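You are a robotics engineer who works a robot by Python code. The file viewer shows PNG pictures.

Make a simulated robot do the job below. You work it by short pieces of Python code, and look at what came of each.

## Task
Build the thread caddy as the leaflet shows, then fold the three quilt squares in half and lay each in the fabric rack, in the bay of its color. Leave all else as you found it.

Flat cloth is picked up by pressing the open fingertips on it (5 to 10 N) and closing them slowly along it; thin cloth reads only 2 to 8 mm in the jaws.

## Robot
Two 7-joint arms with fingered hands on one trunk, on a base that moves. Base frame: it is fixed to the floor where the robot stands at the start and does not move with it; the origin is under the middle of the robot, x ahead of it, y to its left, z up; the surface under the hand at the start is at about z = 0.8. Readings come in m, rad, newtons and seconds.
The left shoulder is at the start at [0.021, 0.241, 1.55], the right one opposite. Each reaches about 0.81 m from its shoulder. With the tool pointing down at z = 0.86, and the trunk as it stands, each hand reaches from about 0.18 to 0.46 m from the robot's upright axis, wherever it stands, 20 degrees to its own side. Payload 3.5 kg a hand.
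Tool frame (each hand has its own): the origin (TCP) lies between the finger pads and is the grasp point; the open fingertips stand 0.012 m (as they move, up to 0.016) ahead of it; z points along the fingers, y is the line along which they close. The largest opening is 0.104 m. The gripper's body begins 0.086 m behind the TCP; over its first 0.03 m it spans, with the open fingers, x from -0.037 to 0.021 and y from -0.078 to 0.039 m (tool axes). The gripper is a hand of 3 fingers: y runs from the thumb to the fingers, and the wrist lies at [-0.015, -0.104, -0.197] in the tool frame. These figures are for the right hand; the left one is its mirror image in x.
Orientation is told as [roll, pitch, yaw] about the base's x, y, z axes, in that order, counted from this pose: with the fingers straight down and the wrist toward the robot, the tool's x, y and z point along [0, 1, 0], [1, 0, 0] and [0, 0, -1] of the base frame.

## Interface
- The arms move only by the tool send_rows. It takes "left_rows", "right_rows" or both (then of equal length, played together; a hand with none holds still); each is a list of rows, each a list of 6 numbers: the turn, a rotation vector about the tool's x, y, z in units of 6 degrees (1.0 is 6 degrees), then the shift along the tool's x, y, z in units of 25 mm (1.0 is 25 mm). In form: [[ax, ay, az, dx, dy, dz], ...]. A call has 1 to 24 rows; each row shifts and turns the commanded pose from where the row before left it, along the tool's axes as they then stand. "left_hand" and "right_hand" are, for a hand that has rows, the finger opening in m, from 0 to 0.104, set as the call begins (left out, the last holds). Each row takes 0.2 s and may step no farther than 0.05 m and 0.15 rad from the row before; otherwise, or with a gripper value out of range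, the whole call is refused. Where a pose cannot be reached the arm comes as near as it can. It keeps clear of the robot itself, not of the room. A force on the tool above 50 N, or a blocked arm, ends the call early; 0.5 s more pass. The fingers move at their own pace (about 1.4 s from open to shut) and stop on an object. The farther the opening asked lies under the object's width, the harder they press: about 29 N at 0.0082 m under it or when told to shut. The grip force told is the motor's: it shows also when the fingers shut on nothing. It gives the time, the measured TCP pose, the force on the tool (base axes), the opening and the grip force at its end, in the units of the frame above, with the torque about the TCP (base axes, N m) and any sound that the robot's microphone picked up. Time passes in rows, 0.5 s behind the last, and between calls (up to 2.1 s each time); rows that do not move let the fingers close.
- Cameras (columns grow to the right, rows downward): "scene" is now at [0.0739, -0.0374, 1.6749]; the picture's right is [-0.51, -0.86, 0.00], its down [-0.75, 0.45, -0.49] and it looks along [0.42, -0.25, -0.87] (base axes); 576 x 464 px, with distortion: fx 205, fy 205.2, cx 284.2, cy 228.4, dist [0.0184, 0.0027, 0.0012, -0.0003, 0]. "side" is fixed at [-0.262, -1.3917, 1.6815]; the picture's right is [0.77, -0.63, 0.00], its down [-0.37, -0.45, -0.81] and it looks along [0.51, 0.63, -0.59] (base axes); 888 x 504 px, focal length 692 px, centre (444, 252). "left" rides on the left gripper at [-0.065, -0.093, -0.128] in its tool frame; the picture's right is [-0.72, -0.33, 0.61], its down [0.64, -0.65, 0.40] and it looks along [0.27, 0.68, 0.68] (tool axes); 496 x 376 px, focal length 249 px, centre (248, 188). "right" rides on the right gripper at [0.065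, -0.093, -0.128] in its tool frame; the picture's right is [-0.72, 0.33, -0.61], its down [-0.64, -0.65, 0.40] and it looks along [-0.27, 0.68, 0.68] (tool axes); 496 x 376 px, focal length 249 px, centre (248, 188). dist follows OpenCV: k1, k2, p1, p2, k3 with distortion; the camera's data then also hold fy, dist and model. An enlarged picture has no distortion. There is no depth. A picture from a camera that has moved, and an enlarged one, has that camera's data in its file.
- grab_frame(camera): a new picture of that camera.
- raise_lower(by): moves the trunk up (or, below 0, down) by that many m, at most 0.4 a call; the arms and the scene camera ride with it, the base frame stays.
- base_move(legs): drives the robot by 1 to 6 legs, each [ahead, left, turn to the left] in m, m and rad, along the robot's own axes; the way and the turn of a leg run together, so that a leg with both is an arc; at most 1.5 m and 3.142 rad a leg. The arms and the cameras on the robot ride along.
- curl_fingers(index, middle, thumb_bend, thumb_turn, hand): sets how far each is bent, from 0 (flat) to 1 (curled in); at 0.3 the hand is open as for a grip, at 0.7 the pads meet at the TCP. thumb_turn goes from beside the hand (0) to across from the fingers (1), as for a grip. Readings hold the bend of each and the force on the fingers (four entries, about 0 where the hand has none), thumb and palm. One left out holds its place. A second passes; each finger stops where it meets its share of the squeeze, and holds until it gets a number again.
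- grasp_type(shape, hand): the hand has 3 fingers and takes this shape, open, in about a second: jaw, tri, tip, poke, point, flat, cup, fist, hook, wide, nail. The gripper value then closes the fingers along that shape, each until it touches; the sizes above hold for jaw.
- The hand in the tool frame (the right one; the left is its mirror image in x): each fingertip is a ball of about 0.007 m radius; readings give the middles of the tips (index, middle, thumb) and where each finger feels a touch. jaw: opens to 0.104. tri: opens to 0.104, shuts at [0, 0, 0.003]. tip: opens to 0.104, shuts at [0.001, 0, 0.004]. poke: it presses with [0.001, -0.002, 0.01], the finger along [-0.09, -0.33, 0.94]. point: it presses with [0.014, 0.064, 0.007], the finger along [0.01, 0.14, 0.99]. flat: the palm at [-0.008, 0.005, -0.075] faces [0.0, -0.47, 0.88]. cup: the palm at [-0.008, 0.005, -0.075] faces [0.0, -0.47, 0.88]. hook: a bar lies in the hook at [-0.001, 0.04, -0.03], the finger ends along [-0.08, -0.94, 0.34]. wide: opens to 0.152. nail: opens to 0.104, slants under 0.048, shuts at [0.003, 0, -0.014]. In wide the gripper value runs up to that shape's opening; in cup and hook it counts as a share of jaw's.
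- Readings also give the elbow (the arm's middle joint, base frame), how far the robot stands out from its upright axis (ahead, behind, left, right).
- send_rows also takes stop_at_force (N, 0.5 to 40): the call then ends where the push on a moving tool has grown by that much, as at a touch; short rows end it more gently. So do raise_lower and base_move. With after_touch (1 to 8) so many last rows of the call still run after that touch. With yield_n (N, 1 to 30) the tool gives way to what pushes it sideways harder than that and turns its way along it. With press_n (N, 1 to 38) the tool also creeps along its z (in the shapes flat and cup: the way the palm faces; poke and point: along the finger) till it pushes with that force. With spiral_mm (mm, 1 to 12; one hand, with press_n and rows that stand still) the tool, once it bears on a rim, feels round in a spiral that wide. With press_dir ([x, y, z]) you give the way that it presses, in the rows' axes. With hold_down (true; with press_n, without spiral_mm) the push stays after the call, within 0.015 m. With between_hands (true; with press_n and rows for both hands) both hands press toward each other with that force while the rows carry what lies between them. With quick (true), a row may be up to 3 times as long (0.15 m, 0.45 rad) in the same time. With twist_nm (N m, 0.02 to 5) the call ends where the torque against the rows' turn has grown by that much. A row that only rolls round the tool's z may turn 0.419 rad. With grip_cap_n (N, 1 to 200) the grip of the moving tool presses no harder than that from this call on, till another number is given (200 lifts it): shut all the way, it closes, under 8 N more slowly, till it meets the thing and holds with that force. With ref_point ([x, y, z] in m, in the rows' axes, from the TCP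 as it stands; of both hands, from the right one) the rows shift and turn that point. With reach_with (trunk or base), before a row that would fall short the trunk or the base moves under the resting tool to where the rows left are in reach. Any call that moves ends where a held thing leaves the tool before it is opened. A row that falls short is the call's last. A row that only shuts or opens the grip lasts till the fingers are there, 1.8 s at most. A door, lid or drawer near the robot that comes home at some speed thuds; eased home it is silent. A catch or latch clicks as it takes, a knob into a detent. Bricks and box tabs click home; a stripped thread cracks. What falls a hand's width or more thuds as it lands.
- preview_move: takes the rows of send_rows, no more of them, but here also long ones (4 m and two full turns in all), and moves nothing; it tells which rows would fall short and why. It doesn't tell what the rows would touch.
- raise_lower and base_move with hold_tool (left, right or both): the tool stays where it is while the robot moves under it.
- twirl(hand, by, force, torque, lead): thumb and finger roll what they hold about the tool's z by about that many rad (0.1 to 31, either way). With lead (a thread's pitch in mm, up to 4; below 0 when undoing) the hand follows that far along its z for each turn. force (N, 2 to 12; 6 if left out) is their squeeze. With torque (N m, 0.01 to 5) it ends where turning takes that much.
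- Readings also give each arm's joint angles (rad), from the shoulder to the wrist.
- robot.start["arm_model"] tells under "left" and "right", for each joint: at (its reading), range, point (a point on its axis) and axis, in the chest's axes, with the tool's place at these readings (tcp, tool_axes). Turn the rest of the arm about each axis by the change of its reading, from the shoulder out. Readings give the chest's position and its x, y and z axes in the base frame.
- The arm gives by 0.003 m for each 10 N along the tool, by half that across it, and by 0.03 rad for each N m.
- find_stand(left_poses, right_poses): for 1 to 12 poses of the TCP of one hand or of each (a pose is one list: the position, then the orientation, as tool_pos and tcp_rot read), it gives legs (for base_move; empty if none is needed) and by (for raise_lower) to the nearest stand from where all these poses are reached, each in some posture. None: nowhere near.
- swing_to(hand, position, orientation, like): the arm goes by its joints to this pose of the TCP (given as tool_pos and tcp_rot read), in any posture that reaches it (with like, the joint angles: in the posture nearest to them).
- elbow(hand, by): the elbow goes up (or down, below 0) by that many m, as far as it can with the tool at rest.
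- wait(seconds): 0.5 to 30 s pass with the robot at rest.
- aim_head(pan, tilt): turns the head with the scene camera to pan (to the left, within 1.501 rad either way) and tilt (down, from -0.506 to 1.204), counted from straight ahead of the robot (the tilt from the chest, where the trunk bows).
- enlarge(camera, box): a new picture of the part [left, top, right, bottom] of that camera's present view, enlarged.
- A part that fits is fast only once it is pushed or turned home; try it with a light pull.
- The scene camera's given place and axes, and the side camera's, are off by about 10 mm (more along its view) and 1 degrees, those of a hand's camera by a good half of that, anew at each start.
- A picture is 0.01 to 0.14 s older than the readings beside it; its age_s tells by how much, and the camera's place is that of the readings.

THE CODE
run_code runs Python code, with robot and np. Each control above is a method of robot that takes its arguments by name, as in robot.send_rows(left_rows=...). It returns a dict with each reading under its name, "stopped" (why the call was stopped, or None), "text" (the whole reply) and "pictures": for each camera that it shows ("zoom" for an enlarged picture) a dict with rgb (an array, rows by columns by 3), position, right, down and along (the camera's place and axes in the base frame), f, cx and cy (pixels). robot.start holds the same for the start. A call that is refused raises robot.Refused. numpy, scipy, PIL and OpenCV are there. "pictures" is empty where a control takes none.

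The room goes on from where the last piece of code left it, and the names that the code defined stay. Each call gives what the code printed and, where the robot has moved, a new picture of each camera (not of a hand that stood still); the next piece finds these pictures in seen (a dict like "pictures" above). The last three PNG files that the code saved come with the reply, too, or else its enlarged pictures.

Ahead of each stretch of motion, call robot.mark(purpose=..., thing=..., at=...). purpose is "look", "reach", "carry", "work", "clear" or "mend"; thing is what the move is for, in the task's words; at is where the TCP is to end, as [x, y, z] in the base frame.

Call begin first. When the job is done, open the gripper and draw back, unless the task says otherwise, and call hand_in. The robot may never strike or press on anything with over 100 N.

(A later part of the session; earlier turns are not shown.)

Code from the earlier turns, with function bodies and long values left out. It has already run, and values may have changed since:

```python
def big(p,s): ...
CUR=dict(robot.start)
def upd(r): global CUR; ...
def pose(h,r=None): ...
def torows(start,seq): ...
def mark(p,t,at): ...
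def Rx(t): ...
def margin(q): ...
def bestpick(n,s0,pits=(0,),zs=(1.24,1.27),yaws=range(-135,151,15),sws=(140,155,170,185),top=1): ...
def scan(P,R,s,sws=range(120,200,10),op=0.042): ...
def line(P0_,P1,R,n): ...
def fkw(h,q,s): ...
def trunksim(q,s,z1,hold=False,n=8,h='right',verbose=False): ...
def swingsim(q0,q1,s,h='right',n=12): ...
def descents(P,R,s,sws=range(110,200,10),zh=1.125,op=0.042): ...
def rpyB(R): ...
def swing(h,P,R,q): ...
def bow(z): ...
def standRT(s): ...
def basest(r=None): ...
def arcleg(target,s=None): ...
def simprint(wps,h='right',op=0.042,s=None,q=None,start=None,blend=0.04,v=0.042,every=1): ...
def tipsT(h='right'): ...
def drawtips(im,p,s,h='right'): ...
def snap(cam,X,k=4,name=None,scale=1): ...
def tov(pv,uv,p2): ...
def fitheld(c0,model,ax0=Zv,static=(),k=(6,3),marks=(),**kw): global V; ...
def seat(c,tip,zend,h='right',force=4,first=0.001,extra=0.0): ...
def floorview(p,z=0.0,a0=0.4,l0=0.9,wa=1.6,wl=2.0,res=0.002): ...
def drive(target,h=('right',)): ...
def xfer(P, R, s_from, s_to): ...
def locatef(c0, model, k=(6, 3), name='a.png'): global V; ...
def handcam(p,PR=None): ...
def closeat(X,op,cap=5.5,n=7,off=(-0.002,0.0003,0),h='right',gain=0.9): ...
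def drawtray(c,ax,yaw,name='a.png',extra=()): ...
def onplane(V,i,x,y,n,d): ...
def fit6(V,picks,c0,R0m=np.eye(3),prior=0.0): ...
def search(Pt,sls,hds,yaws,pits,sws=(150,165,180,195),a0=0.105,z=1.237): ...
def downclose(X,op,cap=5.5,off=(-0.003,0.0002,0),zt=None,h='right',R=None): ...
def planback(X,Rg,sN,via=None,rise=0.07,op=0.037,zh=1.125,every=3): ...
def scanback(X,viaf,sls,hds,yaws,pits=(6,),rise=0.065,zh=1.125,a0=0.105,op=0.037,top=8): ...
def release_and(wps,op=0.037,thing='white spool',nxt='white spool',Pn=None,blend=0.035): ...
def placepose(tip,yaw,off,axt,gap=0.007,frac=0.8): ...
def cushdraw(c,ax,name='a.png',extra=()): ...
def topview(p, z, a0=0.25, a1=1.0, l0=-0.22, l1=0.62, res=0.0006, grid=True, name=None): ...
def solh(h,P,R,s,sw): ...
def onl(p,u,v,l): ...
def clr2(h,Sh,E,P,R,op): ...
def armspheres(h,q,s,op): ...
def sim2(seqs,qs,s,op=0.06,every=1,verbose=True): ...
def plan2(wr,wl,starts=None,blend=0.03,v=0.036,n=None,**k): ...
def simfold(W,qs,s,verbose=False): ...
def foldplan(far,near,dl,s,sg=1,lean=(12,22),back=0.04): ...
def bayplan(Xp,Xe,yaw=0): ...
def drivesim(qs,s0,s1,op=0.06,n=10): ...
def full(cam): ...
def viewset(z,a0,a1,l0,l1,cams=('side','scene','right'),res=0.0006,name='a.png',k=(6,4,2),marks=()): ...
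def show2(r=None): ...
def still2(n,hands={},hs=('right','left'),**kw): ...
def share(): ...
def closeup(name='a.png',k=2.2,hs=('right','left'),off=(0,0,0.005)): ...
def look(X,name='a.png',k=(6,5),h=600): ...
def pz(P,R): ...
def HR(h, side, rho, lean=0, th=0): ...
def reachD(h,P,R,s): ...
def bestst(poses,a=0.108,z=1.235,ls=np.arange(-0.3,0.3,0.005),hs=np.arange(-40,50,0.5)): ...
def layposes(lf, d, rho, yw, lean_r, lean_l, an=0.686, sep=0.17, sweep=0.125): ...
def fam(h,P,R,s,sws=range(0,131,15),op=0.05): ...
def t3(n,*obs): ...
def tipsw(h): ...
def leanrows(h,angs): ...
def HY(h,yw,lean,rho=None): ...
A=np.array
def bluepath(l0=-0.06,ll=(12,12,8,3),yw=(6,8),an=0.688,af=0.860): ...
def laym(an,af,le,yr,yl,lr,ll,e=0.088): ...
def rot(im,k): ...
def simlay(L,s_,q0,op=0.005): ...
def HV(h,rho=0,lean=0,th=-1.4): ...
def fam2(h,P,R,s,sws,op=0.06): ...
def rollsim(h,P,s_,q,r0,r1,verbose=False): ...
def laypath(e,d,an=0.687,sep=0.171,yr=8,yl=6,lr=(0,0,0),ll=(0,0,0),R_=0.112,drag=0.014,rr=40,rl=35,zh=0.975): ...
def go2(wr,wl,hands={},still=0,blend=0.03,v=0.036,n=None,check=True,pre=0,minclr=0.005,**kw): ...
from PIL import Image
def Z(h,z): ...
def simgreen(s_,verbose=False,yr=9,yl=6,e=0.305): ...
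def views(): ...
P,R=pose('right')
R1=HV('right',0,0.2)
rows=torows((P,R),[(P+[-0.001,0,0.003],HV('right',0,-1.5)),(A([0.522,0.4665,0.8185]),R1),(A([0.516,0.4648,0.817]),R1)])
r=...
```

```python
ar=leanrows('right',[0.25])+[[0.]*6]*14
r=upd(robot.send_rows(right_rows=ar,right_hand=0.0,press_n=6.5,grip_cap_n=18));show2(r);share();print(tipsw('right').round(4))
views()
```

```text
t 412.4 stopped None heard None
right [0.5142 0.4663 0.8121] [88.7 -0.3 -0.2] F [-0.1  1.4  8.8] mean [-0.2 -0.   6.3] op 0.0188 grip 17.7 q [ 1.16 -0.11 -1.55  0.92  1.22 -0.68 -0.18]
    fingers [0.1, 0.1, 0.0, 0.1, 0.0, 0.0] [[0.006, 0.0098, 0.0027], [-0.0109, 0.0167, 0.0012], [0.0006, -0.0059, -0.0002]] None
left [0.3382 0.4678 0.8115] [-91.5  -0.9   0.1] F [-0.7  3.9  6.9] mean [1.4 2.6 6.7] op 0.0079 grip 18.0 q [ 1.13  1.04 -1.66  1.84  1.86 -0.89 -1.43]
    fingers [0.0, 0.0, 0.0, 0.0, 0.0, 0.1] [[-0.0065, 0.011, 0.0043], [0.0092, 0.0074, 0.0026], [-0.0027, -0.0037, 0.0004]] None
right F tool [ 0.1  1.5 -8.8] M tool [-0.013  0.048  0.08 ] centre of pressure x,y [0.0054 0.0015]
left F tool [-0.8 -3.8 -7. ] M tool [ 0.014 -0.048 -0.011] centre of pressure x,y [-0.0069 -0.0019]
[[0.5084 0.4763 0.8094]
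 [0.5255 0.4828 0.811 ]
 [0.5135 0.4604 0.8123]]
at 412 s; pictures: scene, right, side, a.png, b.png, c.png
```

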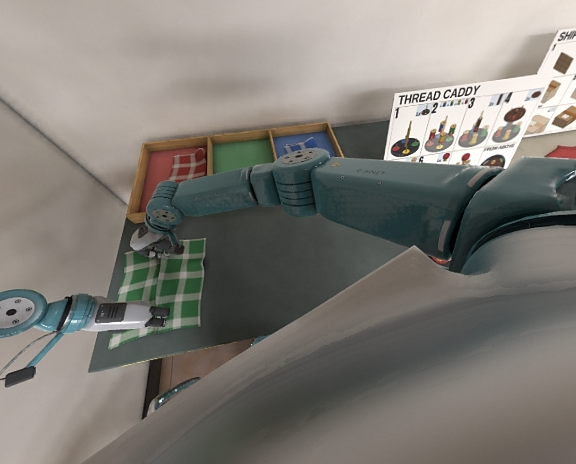

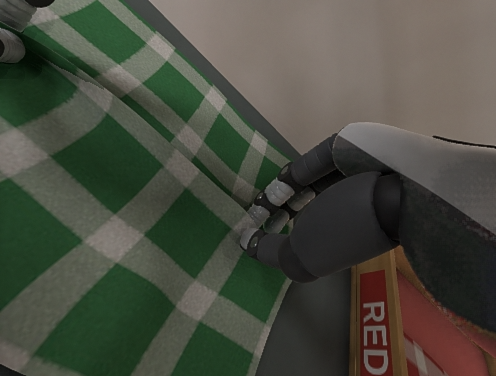

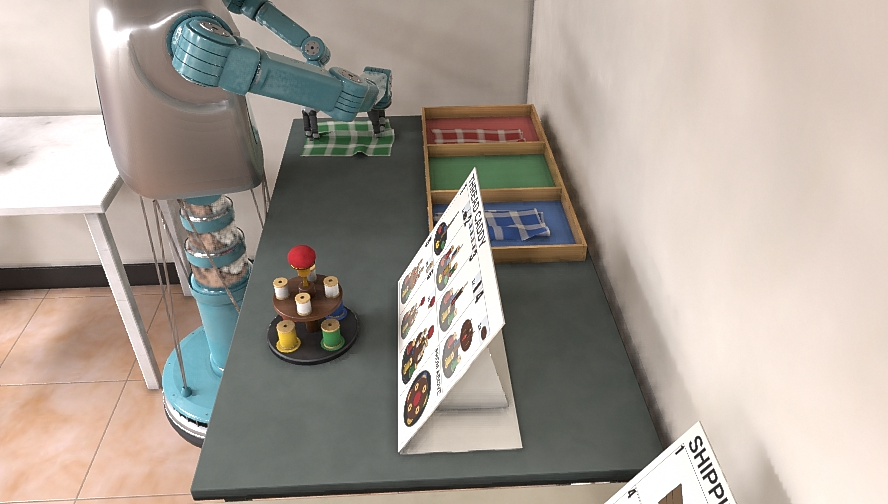

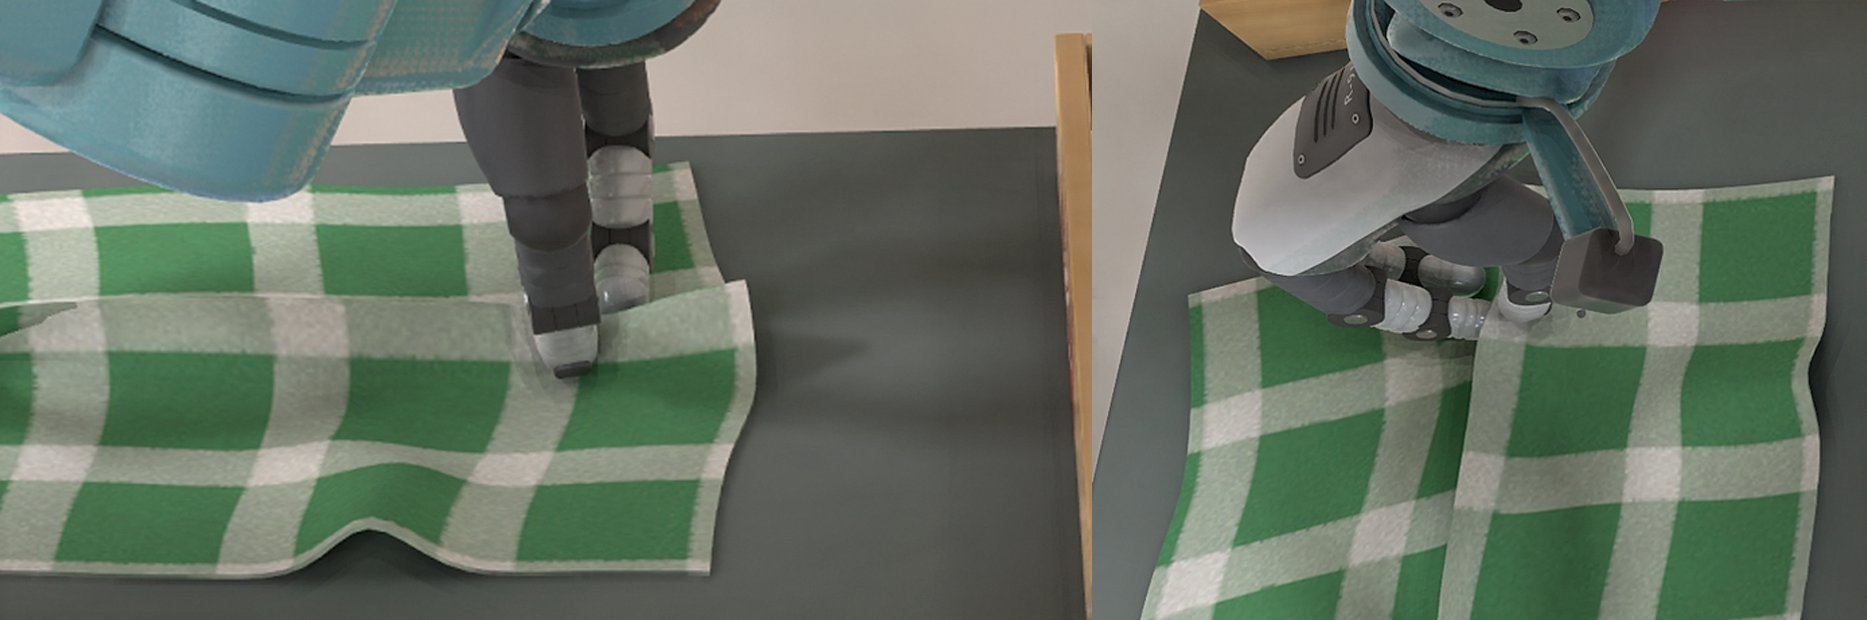

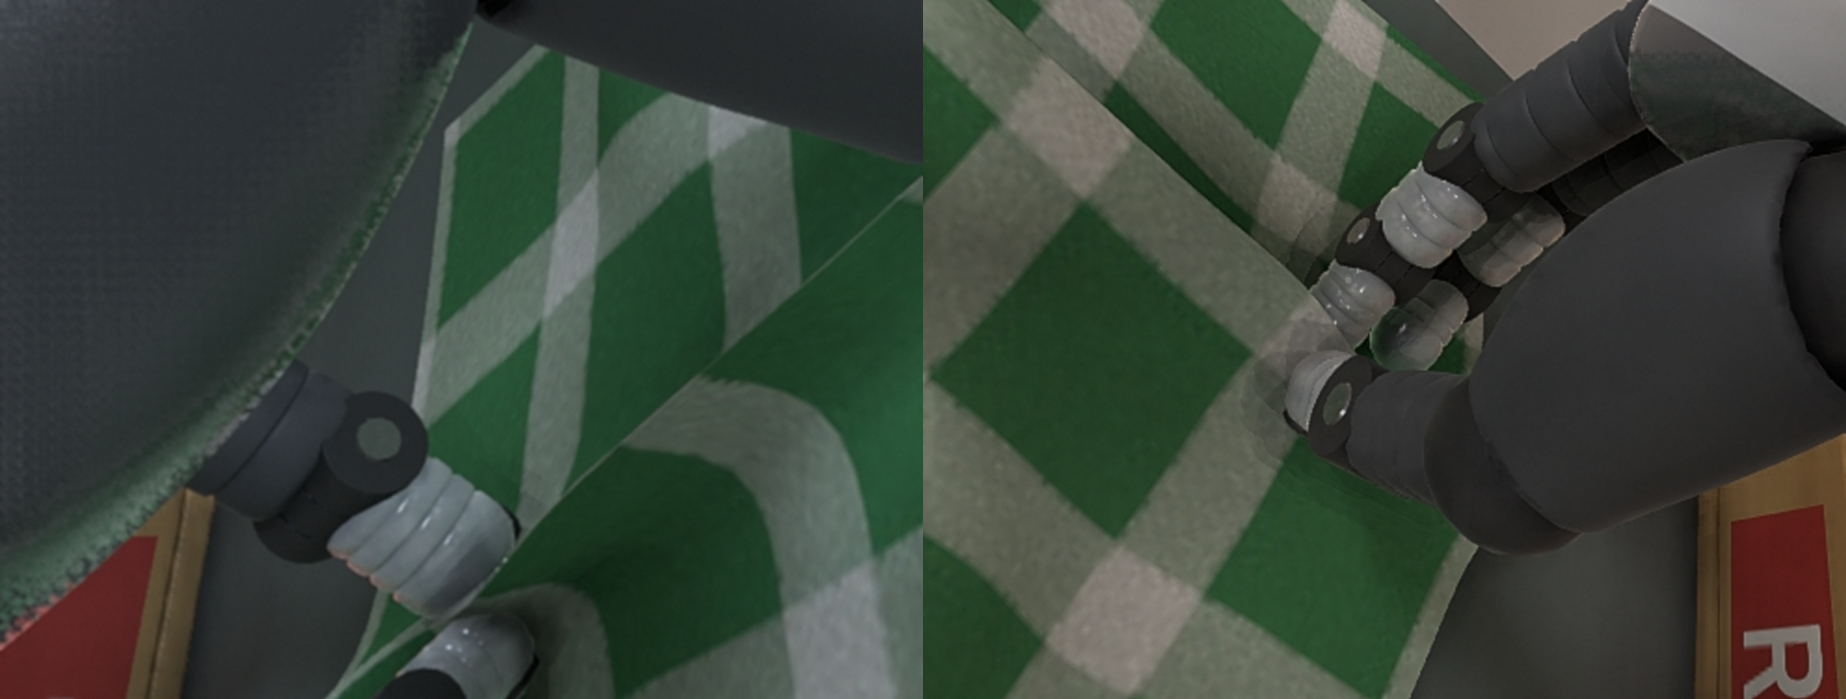

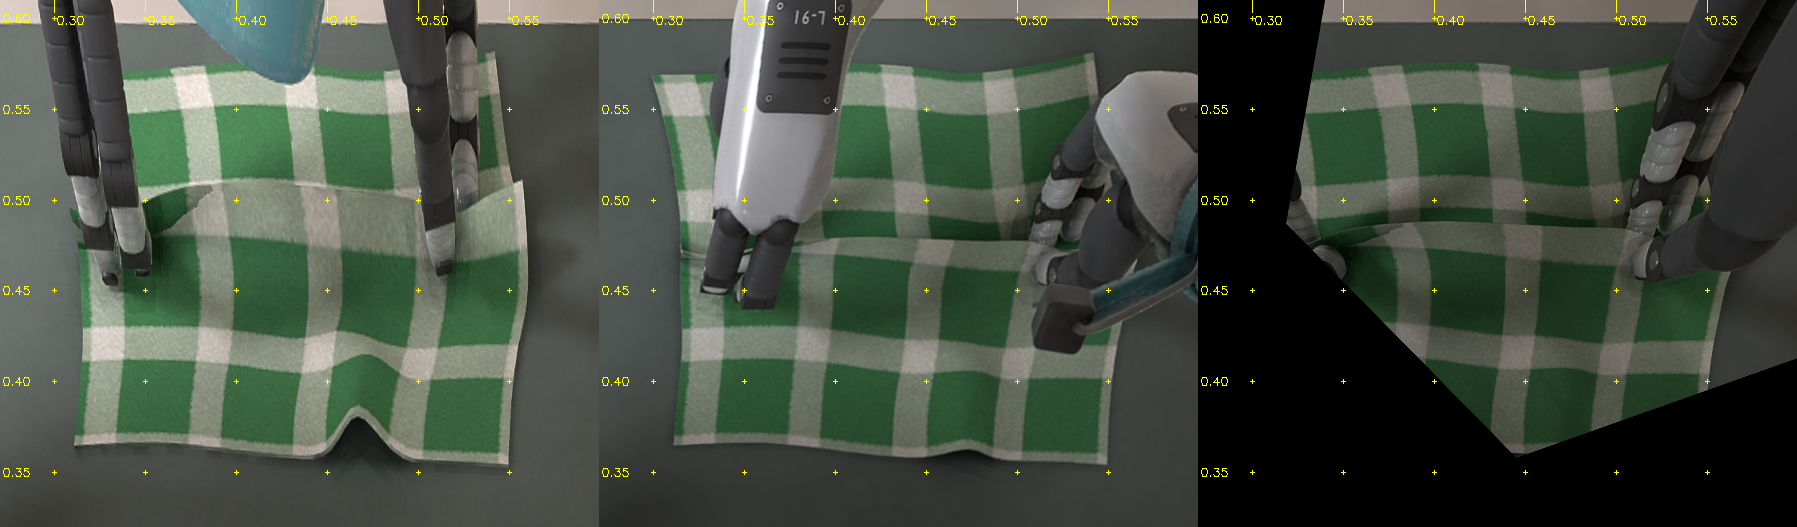

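```python
Pr,Rr=pose('right');Pl,Rl=pose('left')
ar=torows((Pr,Rr),[(Pr+[0,0,0.006],Rr),(Pr+[0,0,0.012],Rr)]);al=torows((Pl,Rl),[(Pl+[0,0,0.003],Rl),(Pl+[0,0,0.007],Rl)])
r=upd(robot.send_rows(right_rows=ar,left_rows=al));show2(r);print(tipsw('right').round(4),tipsw('left').round(4))
views();closeup('b.png')
# the roll, simulated with several leans
s0=basest();q0={h:A(CUR[h+'_joint angles']) for h in('right','left')}
for lr,ll in[(6,6),(0,6),(0,0),(-3,3)]:
    sq=plan2([(A([0.512,0.467,0.8175]),HV('right',35,lr))],[(A([0.337,0.467,0.8175]),HV('left',35,ll))]);q2,w=sim2(sq,q0,s0,0.018,verbose=False);print(lr,ll,w,q2['right'].round(2),q2['left'].round(2))
```

```text
t 413.3 stopped None heard None
right [0.5163 0.4643 0.8191] [88.7 -0.1 -0.3] F [0.3 0.1 0.5] mean [0] op 0.0093 grip 17.8 q [ 1.18 -0.09 -1.55  0.96  1.2  -0.7  -0.15]
    fingers [0.0, 0.0, 0.0, 0.0, 0.0, 0.0] [[0.0051, 0.0084, 0.0038], [-0.0115, 0.0118, 0.002], [0.0004, -0.0052, 0.0001]] None
left [0.3387 0.4676 0.8184] [-91.4  -1.1  -0.1] F [ 0.1  0.7 -0.6] mean [0] op 0.0068 grip 18.2 q [ 1.14  1.05 -1.66  1.86  1.86 -0.9  -1.42]
    fingers [0.0, 0.0, 0.0, 0.0, 0.1, 0.0] [[-0.0064, 0.0111, 0.0036], [0.0092, 0.0074, 0.0026], [-0.002, -0.0033, 0.0002]] None
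[[0.5114 0.4729 0.8153]
 [0.528  0.4759 0.8172]
 [0.5158 0.4591 0.819 ]] [[0.332  0.4565 0.815 ]
 [0.3477 0.4599 0.8159]
 [0.3367 0.4709 0.8181]]
6 6 {'err': 0.0, 'clr': 0.093, 'torso': 0.06, 'arms': 0.05, 'margin': 0.197, 'q6': 0.342, 'D': 0.537} [ 1.2  -0.2  -1.83  1.15  0.38 -0.95  0.43] [ 0.71  1.3  -1.47  2.03  2.23 -0.34 -2.36]
0 6 {'err': 0.0, 'clr': 0.093, 'torso': 0.068, 'arms': 0.052, 'margin': 0.266, 'q6': 0.342, 'D': 0.536} [ 1.14 -0.14 -1.78  1.23  0.22 -0.92  0.51] [ 0.71  1.3  -1.47  2.03  2.23 -0.34 -2.36]
0 0 {'err': 0.0, 'clr': 0.092, 'torso': 0.068, 'arms': 0.05, 'margin': 0.266, 'q6': 0.258, 'D': 0.536} [ 1.14 -0.14 -1.78  1.23  0.22 -0.92  0.51] [ 0.88  1.3  -1.64  2.1   1.78 -0.26 -1.93]
-3 3 {'err': 0.0, 'clr': 0.093, 'torso': 0.071, 'arms': 0.052, 'margin': 0.297, 'q6': 0.294, 'D': 0.535} [ 1.11 -0.1  -1.76  1.26  0.14 -0.9   0.54] [ 0.79  1.3  -1.55  2.07  2.04 -0.29 -2.18]
at 414 s; pictures: scene, right, left, side, a.png, c.png, b.png
```

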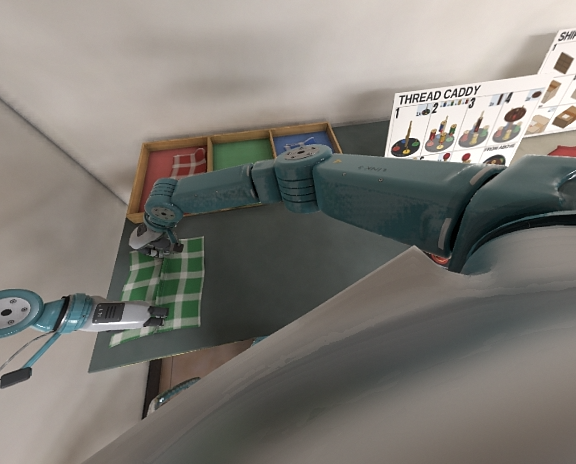

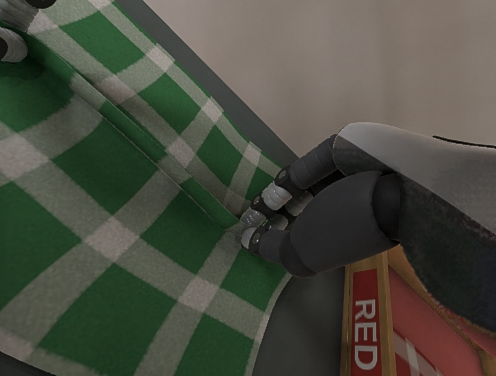

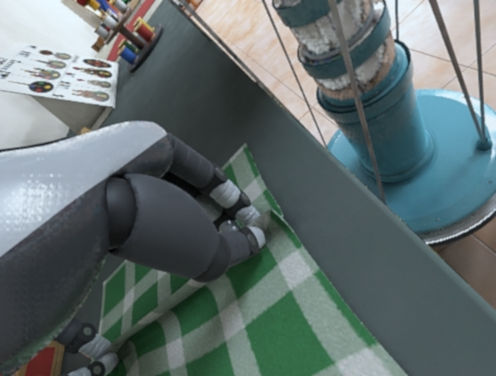

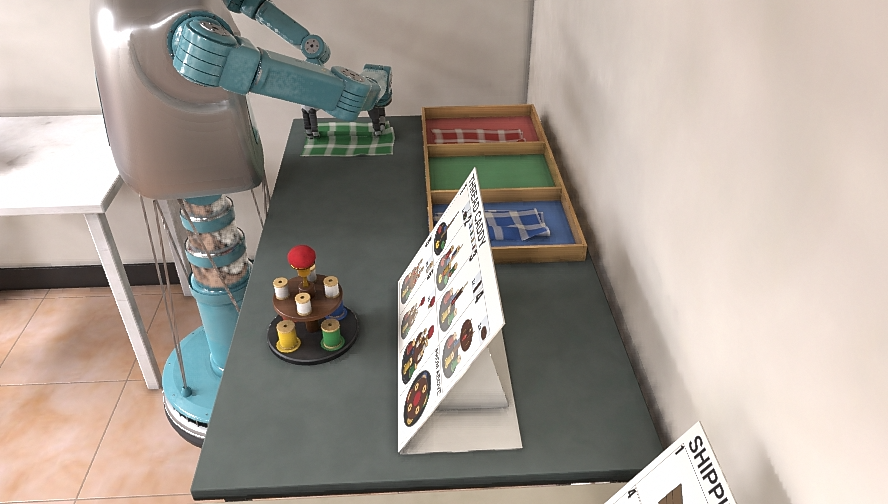

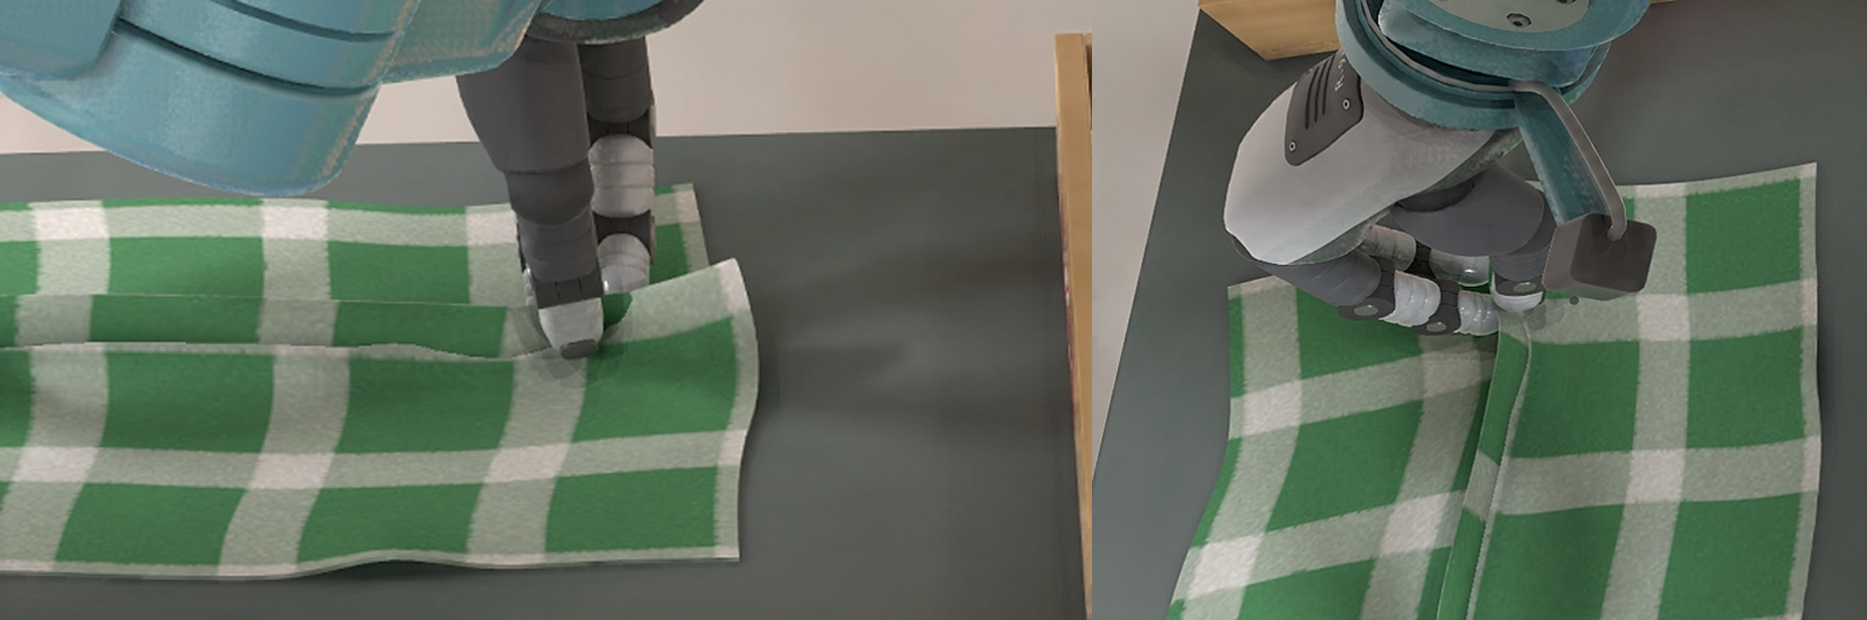

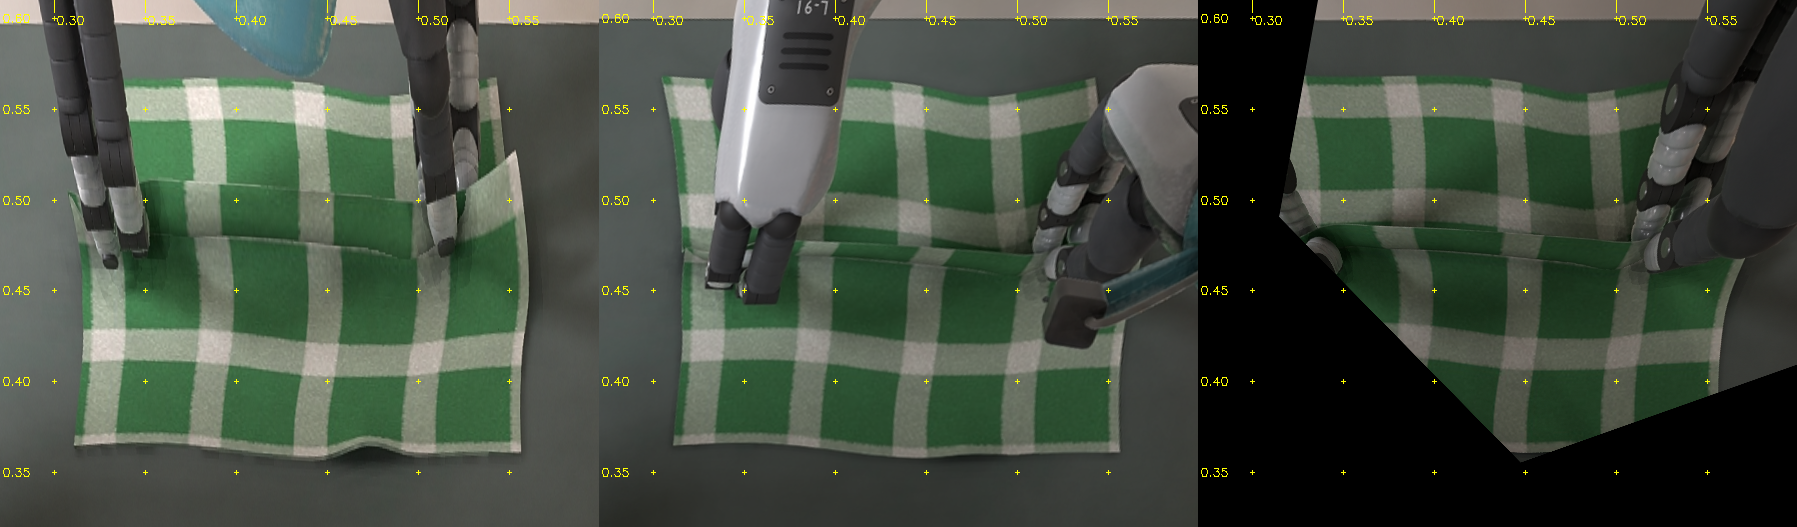

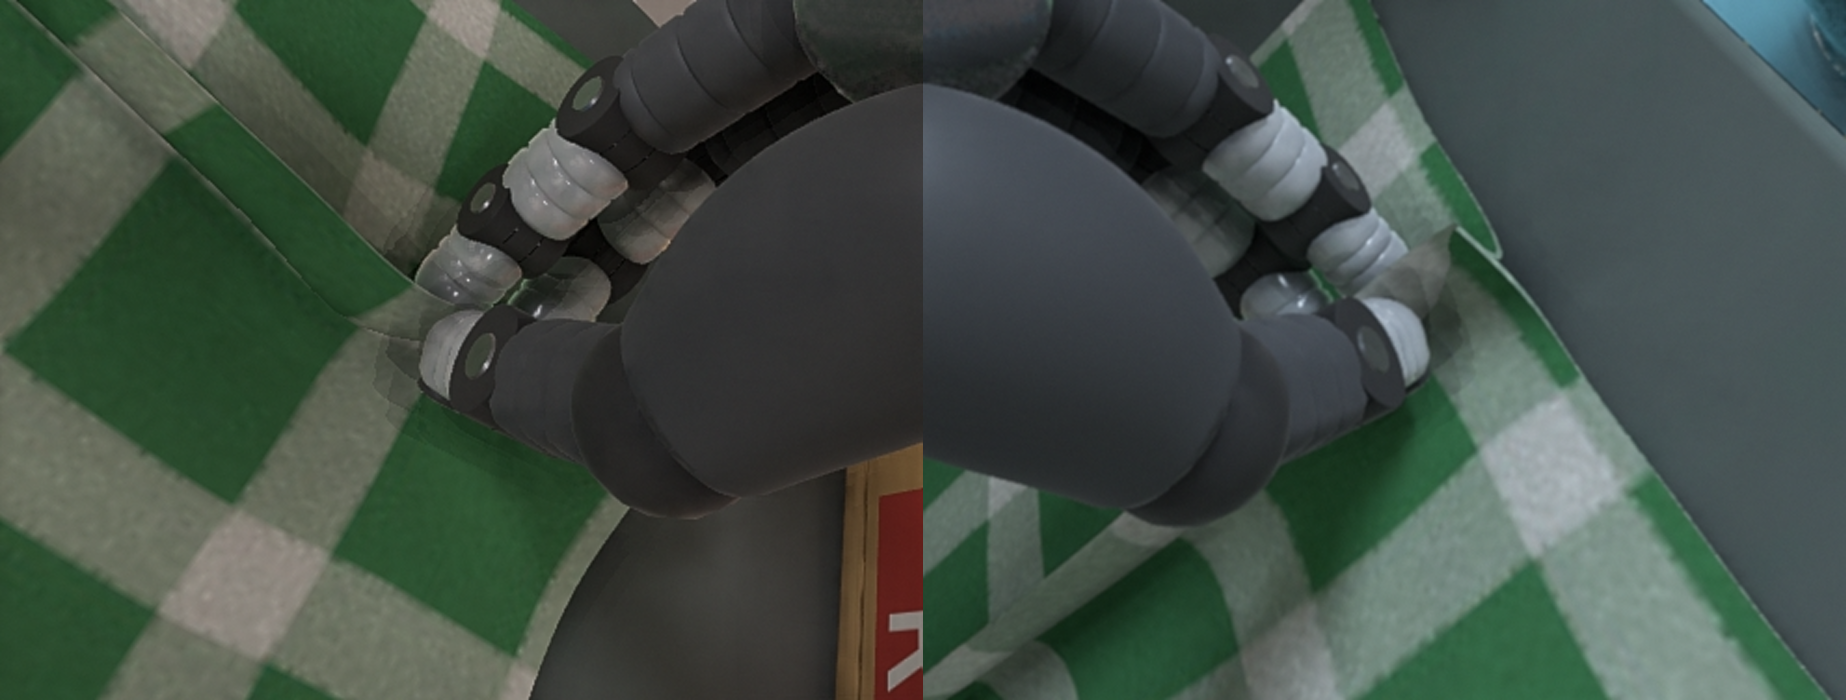

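```python
mark('work','green quilt square',A([0.512,0.465,0.8175]))
r=still2(2,hands={'right':0.02,'left':0.019})
WR_=[(A([0.512,0.465,0.8175]),HV('right',35,0))];WL_=[(A([0.337,0.465,0.8175]),HV('left',35,5))]
for k in range(3):
    r=go2(WR_,WL_)
    if not r['stopped'] or 'left' not in str(r['stopped']) and 'held' not in str(r['stopped']): break
print(tipsw('right').round(4),tipsw('left').round(4))
views();closeup('b.png')
```

```text
t 415.1 stopped None heard None
right [0.5166 0.4644 0.8193] [88.7 -0.1 -0.4] F [ 0.2 -1.  -0.2] mean [-0.1  0.2  0.1] op 0.0202 grip 0.0 q [ 1.18 -0.09 -1.55  0.96  1.21 -0.7  -0.15]
    fingers [0.0, 0.1, 0.0, 0.1, 0.0, 0.1] [[0.0062, 0.0165, 0.0043], [-0.0114, 0.0167, 0.004], [-0.0006, -0.0186, 0.0029]] None
left [0.3386 0.4675 0.8182] [-91.4  -1.1  -0.1] F [ 0.8 -0.2 -0.3] mean [ 0.2 -0.2 -0. ] op 0.0199 grip 0.1 q [ 1.14  1.05 -1.66  1.86  1.86 -0.9  -1.42]
    fingers [0.1, 0.0, 0.0, 0.0, 0.0, 0.1] [[-0.0059, 0.0179, 0.0043], [0.0108, 0.0169, 0.0032], [0.0, -0.0176, 0.0036]] None
{'err': 0.0, 'clr': 0.093, 'torso': 0.069, 'arms': 0.051, 'margin': 0.273, 'q6': 0.319, 'D': 0.536}
t 416.9 stopped None heard None
right [0.5115 0.4653 0.817 ] [ 88.5   0.3 -34.9] F [0.8 0.2 0.8] mean [0] op 0.0202 grip 0.1 q [ 1.03 -0.12 -1.63  1.24  0.15 -0.95  0.36]
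    fingers [0.0, 0.0, 0.0, 0.0, 0.0, 0.0] [[0.0062, 0.0165, 0.0043], [-0.0114, 0.0167, 0.004], [-0.0006, -0.0186, 0.0029]] None
left [0.3366 0.467  0.8165] [-91.4  -4.8  35.1] F [-0.1 -0.6  0.6] mean [0] op 0.0199 grip 0.1 q [ 0.72  1.3  -1.48  2.05  2.15 -0.32 -2.29]
    fingers [0.1, 0.1, 0.1, 0.1, 0.0, 0.0] [[-0.0059, 0.0179, 0.0043], [0.0108, 0.0169, 0.0032], [0.0, -0.0176, 0.0036]] None
   miss {'right': array([-0.5,  0.3, -0.5]), 'left': array([-0.4,  2. , -1. ])}
[[0.5093 0.4818 0.8098]
 [0.5235 0.4817 0.8202]
 [0.5132 0.4466 0.8151]] [[0.3338 0.4487 0.8111]
 [0.3468 0.4502 0.8215]
 [0.3391 0.4843 0.8121]]
at 417 s; pictures: scene, right, left, side, a.png, c.png, b.png
```

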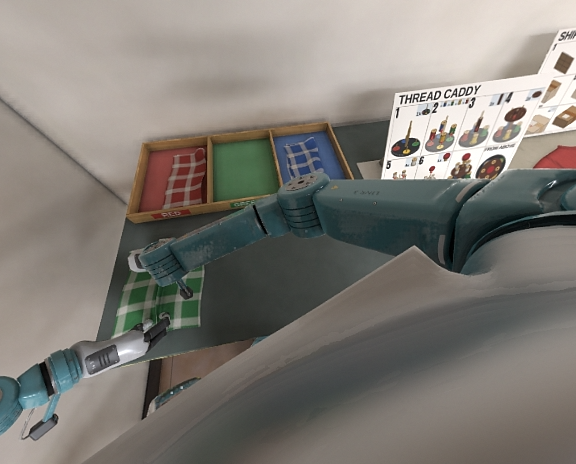

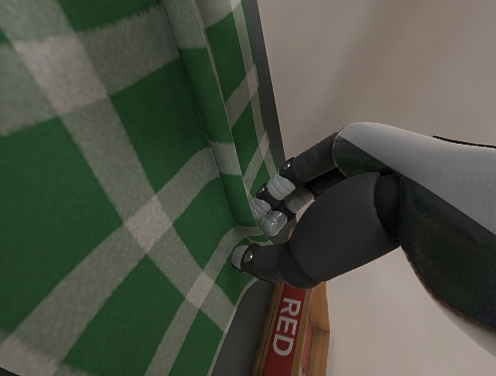

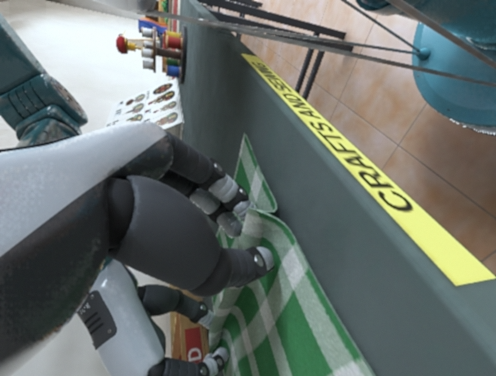

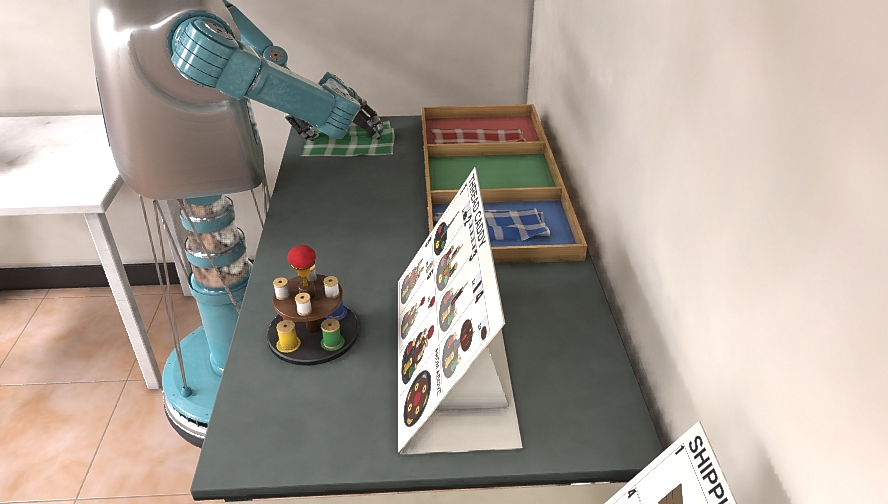

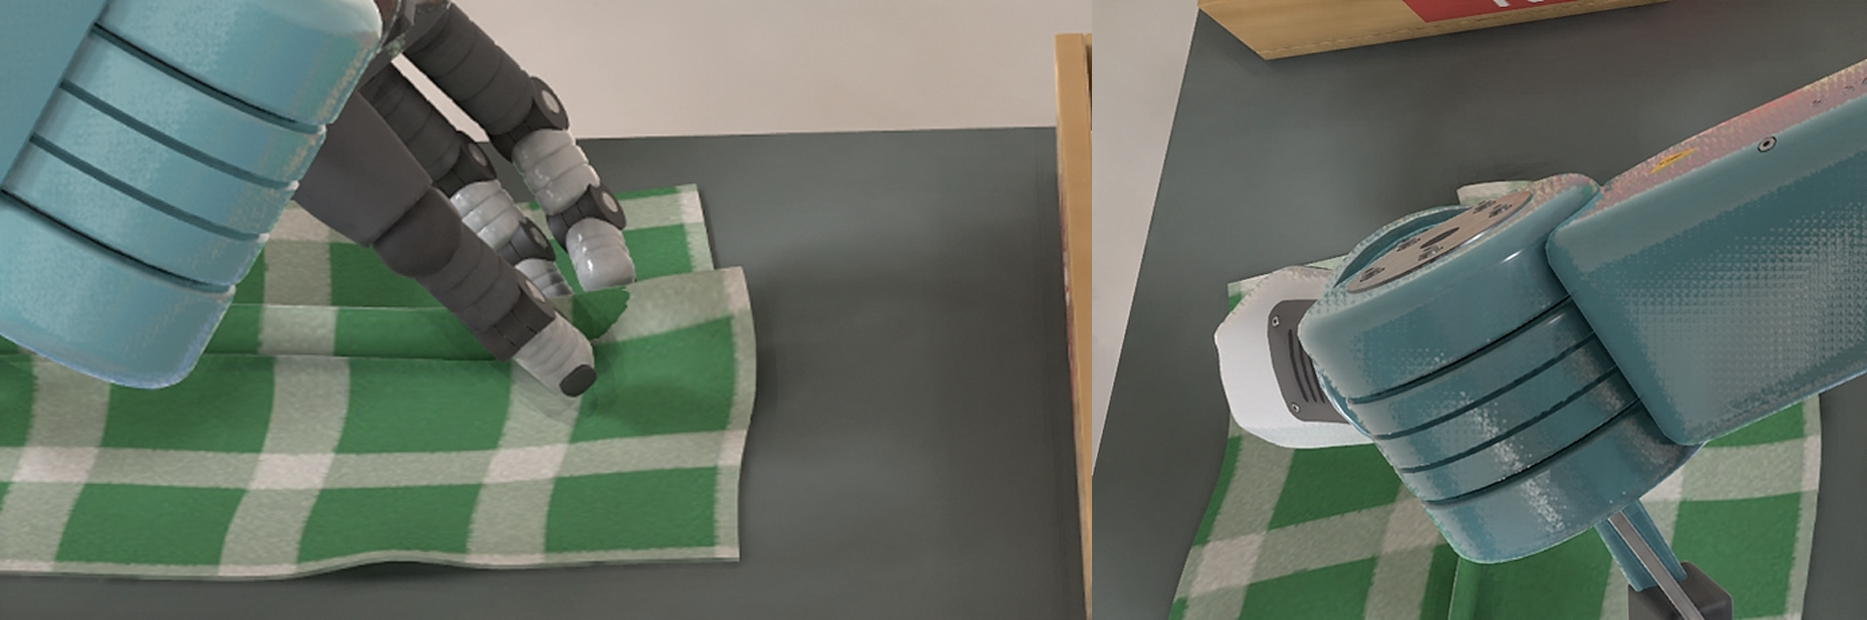

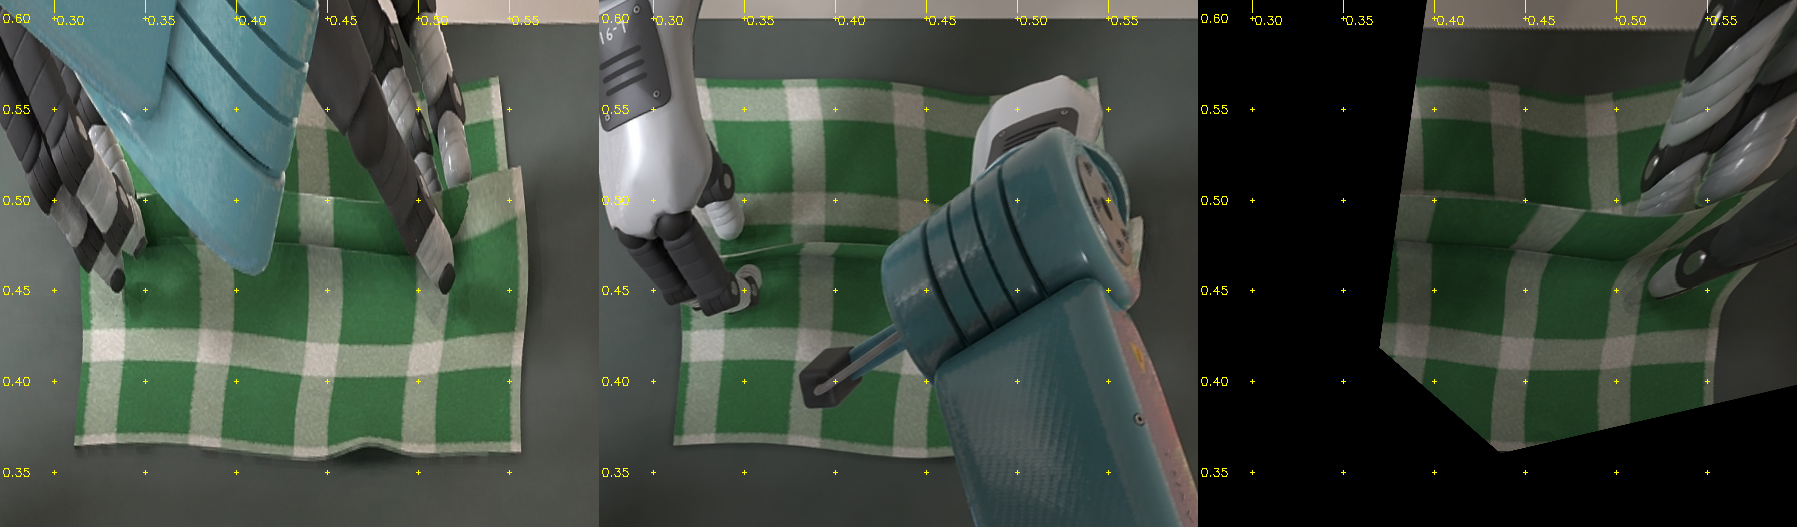

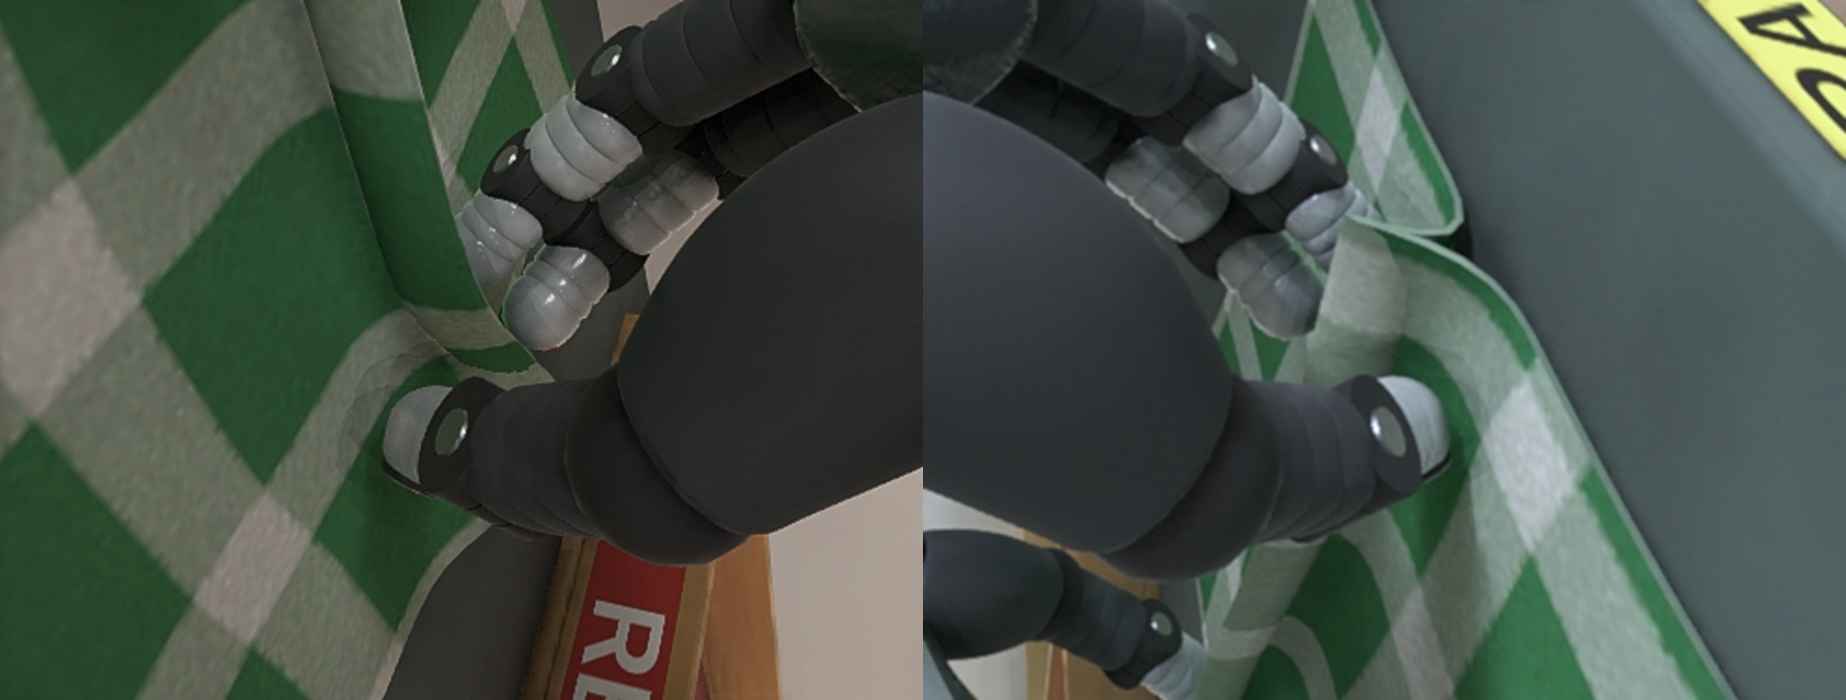

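```python
r=still2(4,hands={'right':0.0,'left':0.0},grip_cap_n=18)
print(tipsw('right').round(4),tipsw('left').round(4))
look(A([0.44,0.465,0.815]),'a.png',k=(6,4),h=620);closeup('b.png')
```

```text
t 418.8 stopped None heard None
right [0.5123 0.4643 0.8185] [ 88.6   0.3 -35. ] F [ 0.5 -0.7  2.4] mean [-0.1  0.2  0.7] op 0.0 grip 17.9 q [ 1.03 -0.12 -1.63  1.24  0.15 -0.95  0.35]
    fingers [0.1, 0.0, 0.0, 0.0, 0.1, 0.1] [[0.0047, 0.0073, 0.0049], [-0.0117, -0.0021, 0.0026], [0.0011, -0.0059, 0.0038]] None
left [0.336  0.4654 0.8177] [-91.4  -4.8  35.1] F [-0.7 -0.5  2.1] mean [-0.3 -0.2  0.8] op 0.0001 grip 18.3 q [ 0.72  1.3  -1.48  2.05  2.15 -0.32 -2.29]
    fingers [0.1, 0.0, 0.1, 0.0, 0.1, 0.1] [[-0.0063, 0.0059, 0.0059], [0.0127, 0.0022, 0.0046], [0.0002, -0.0095, 0.0052]] None
[[0.5115 0.4716 0.8118]
 [0.5234 0.462  0.8231]
 [0.5135 0.4584 0.8148]] [[0.3341 0.4588 0.8098]
 [0.349  0.4632 0.8214]
 [0.3394 0.4744 0.8128]]
at 419 s; pictures: scene, right, left, side, a.png, b.png
```

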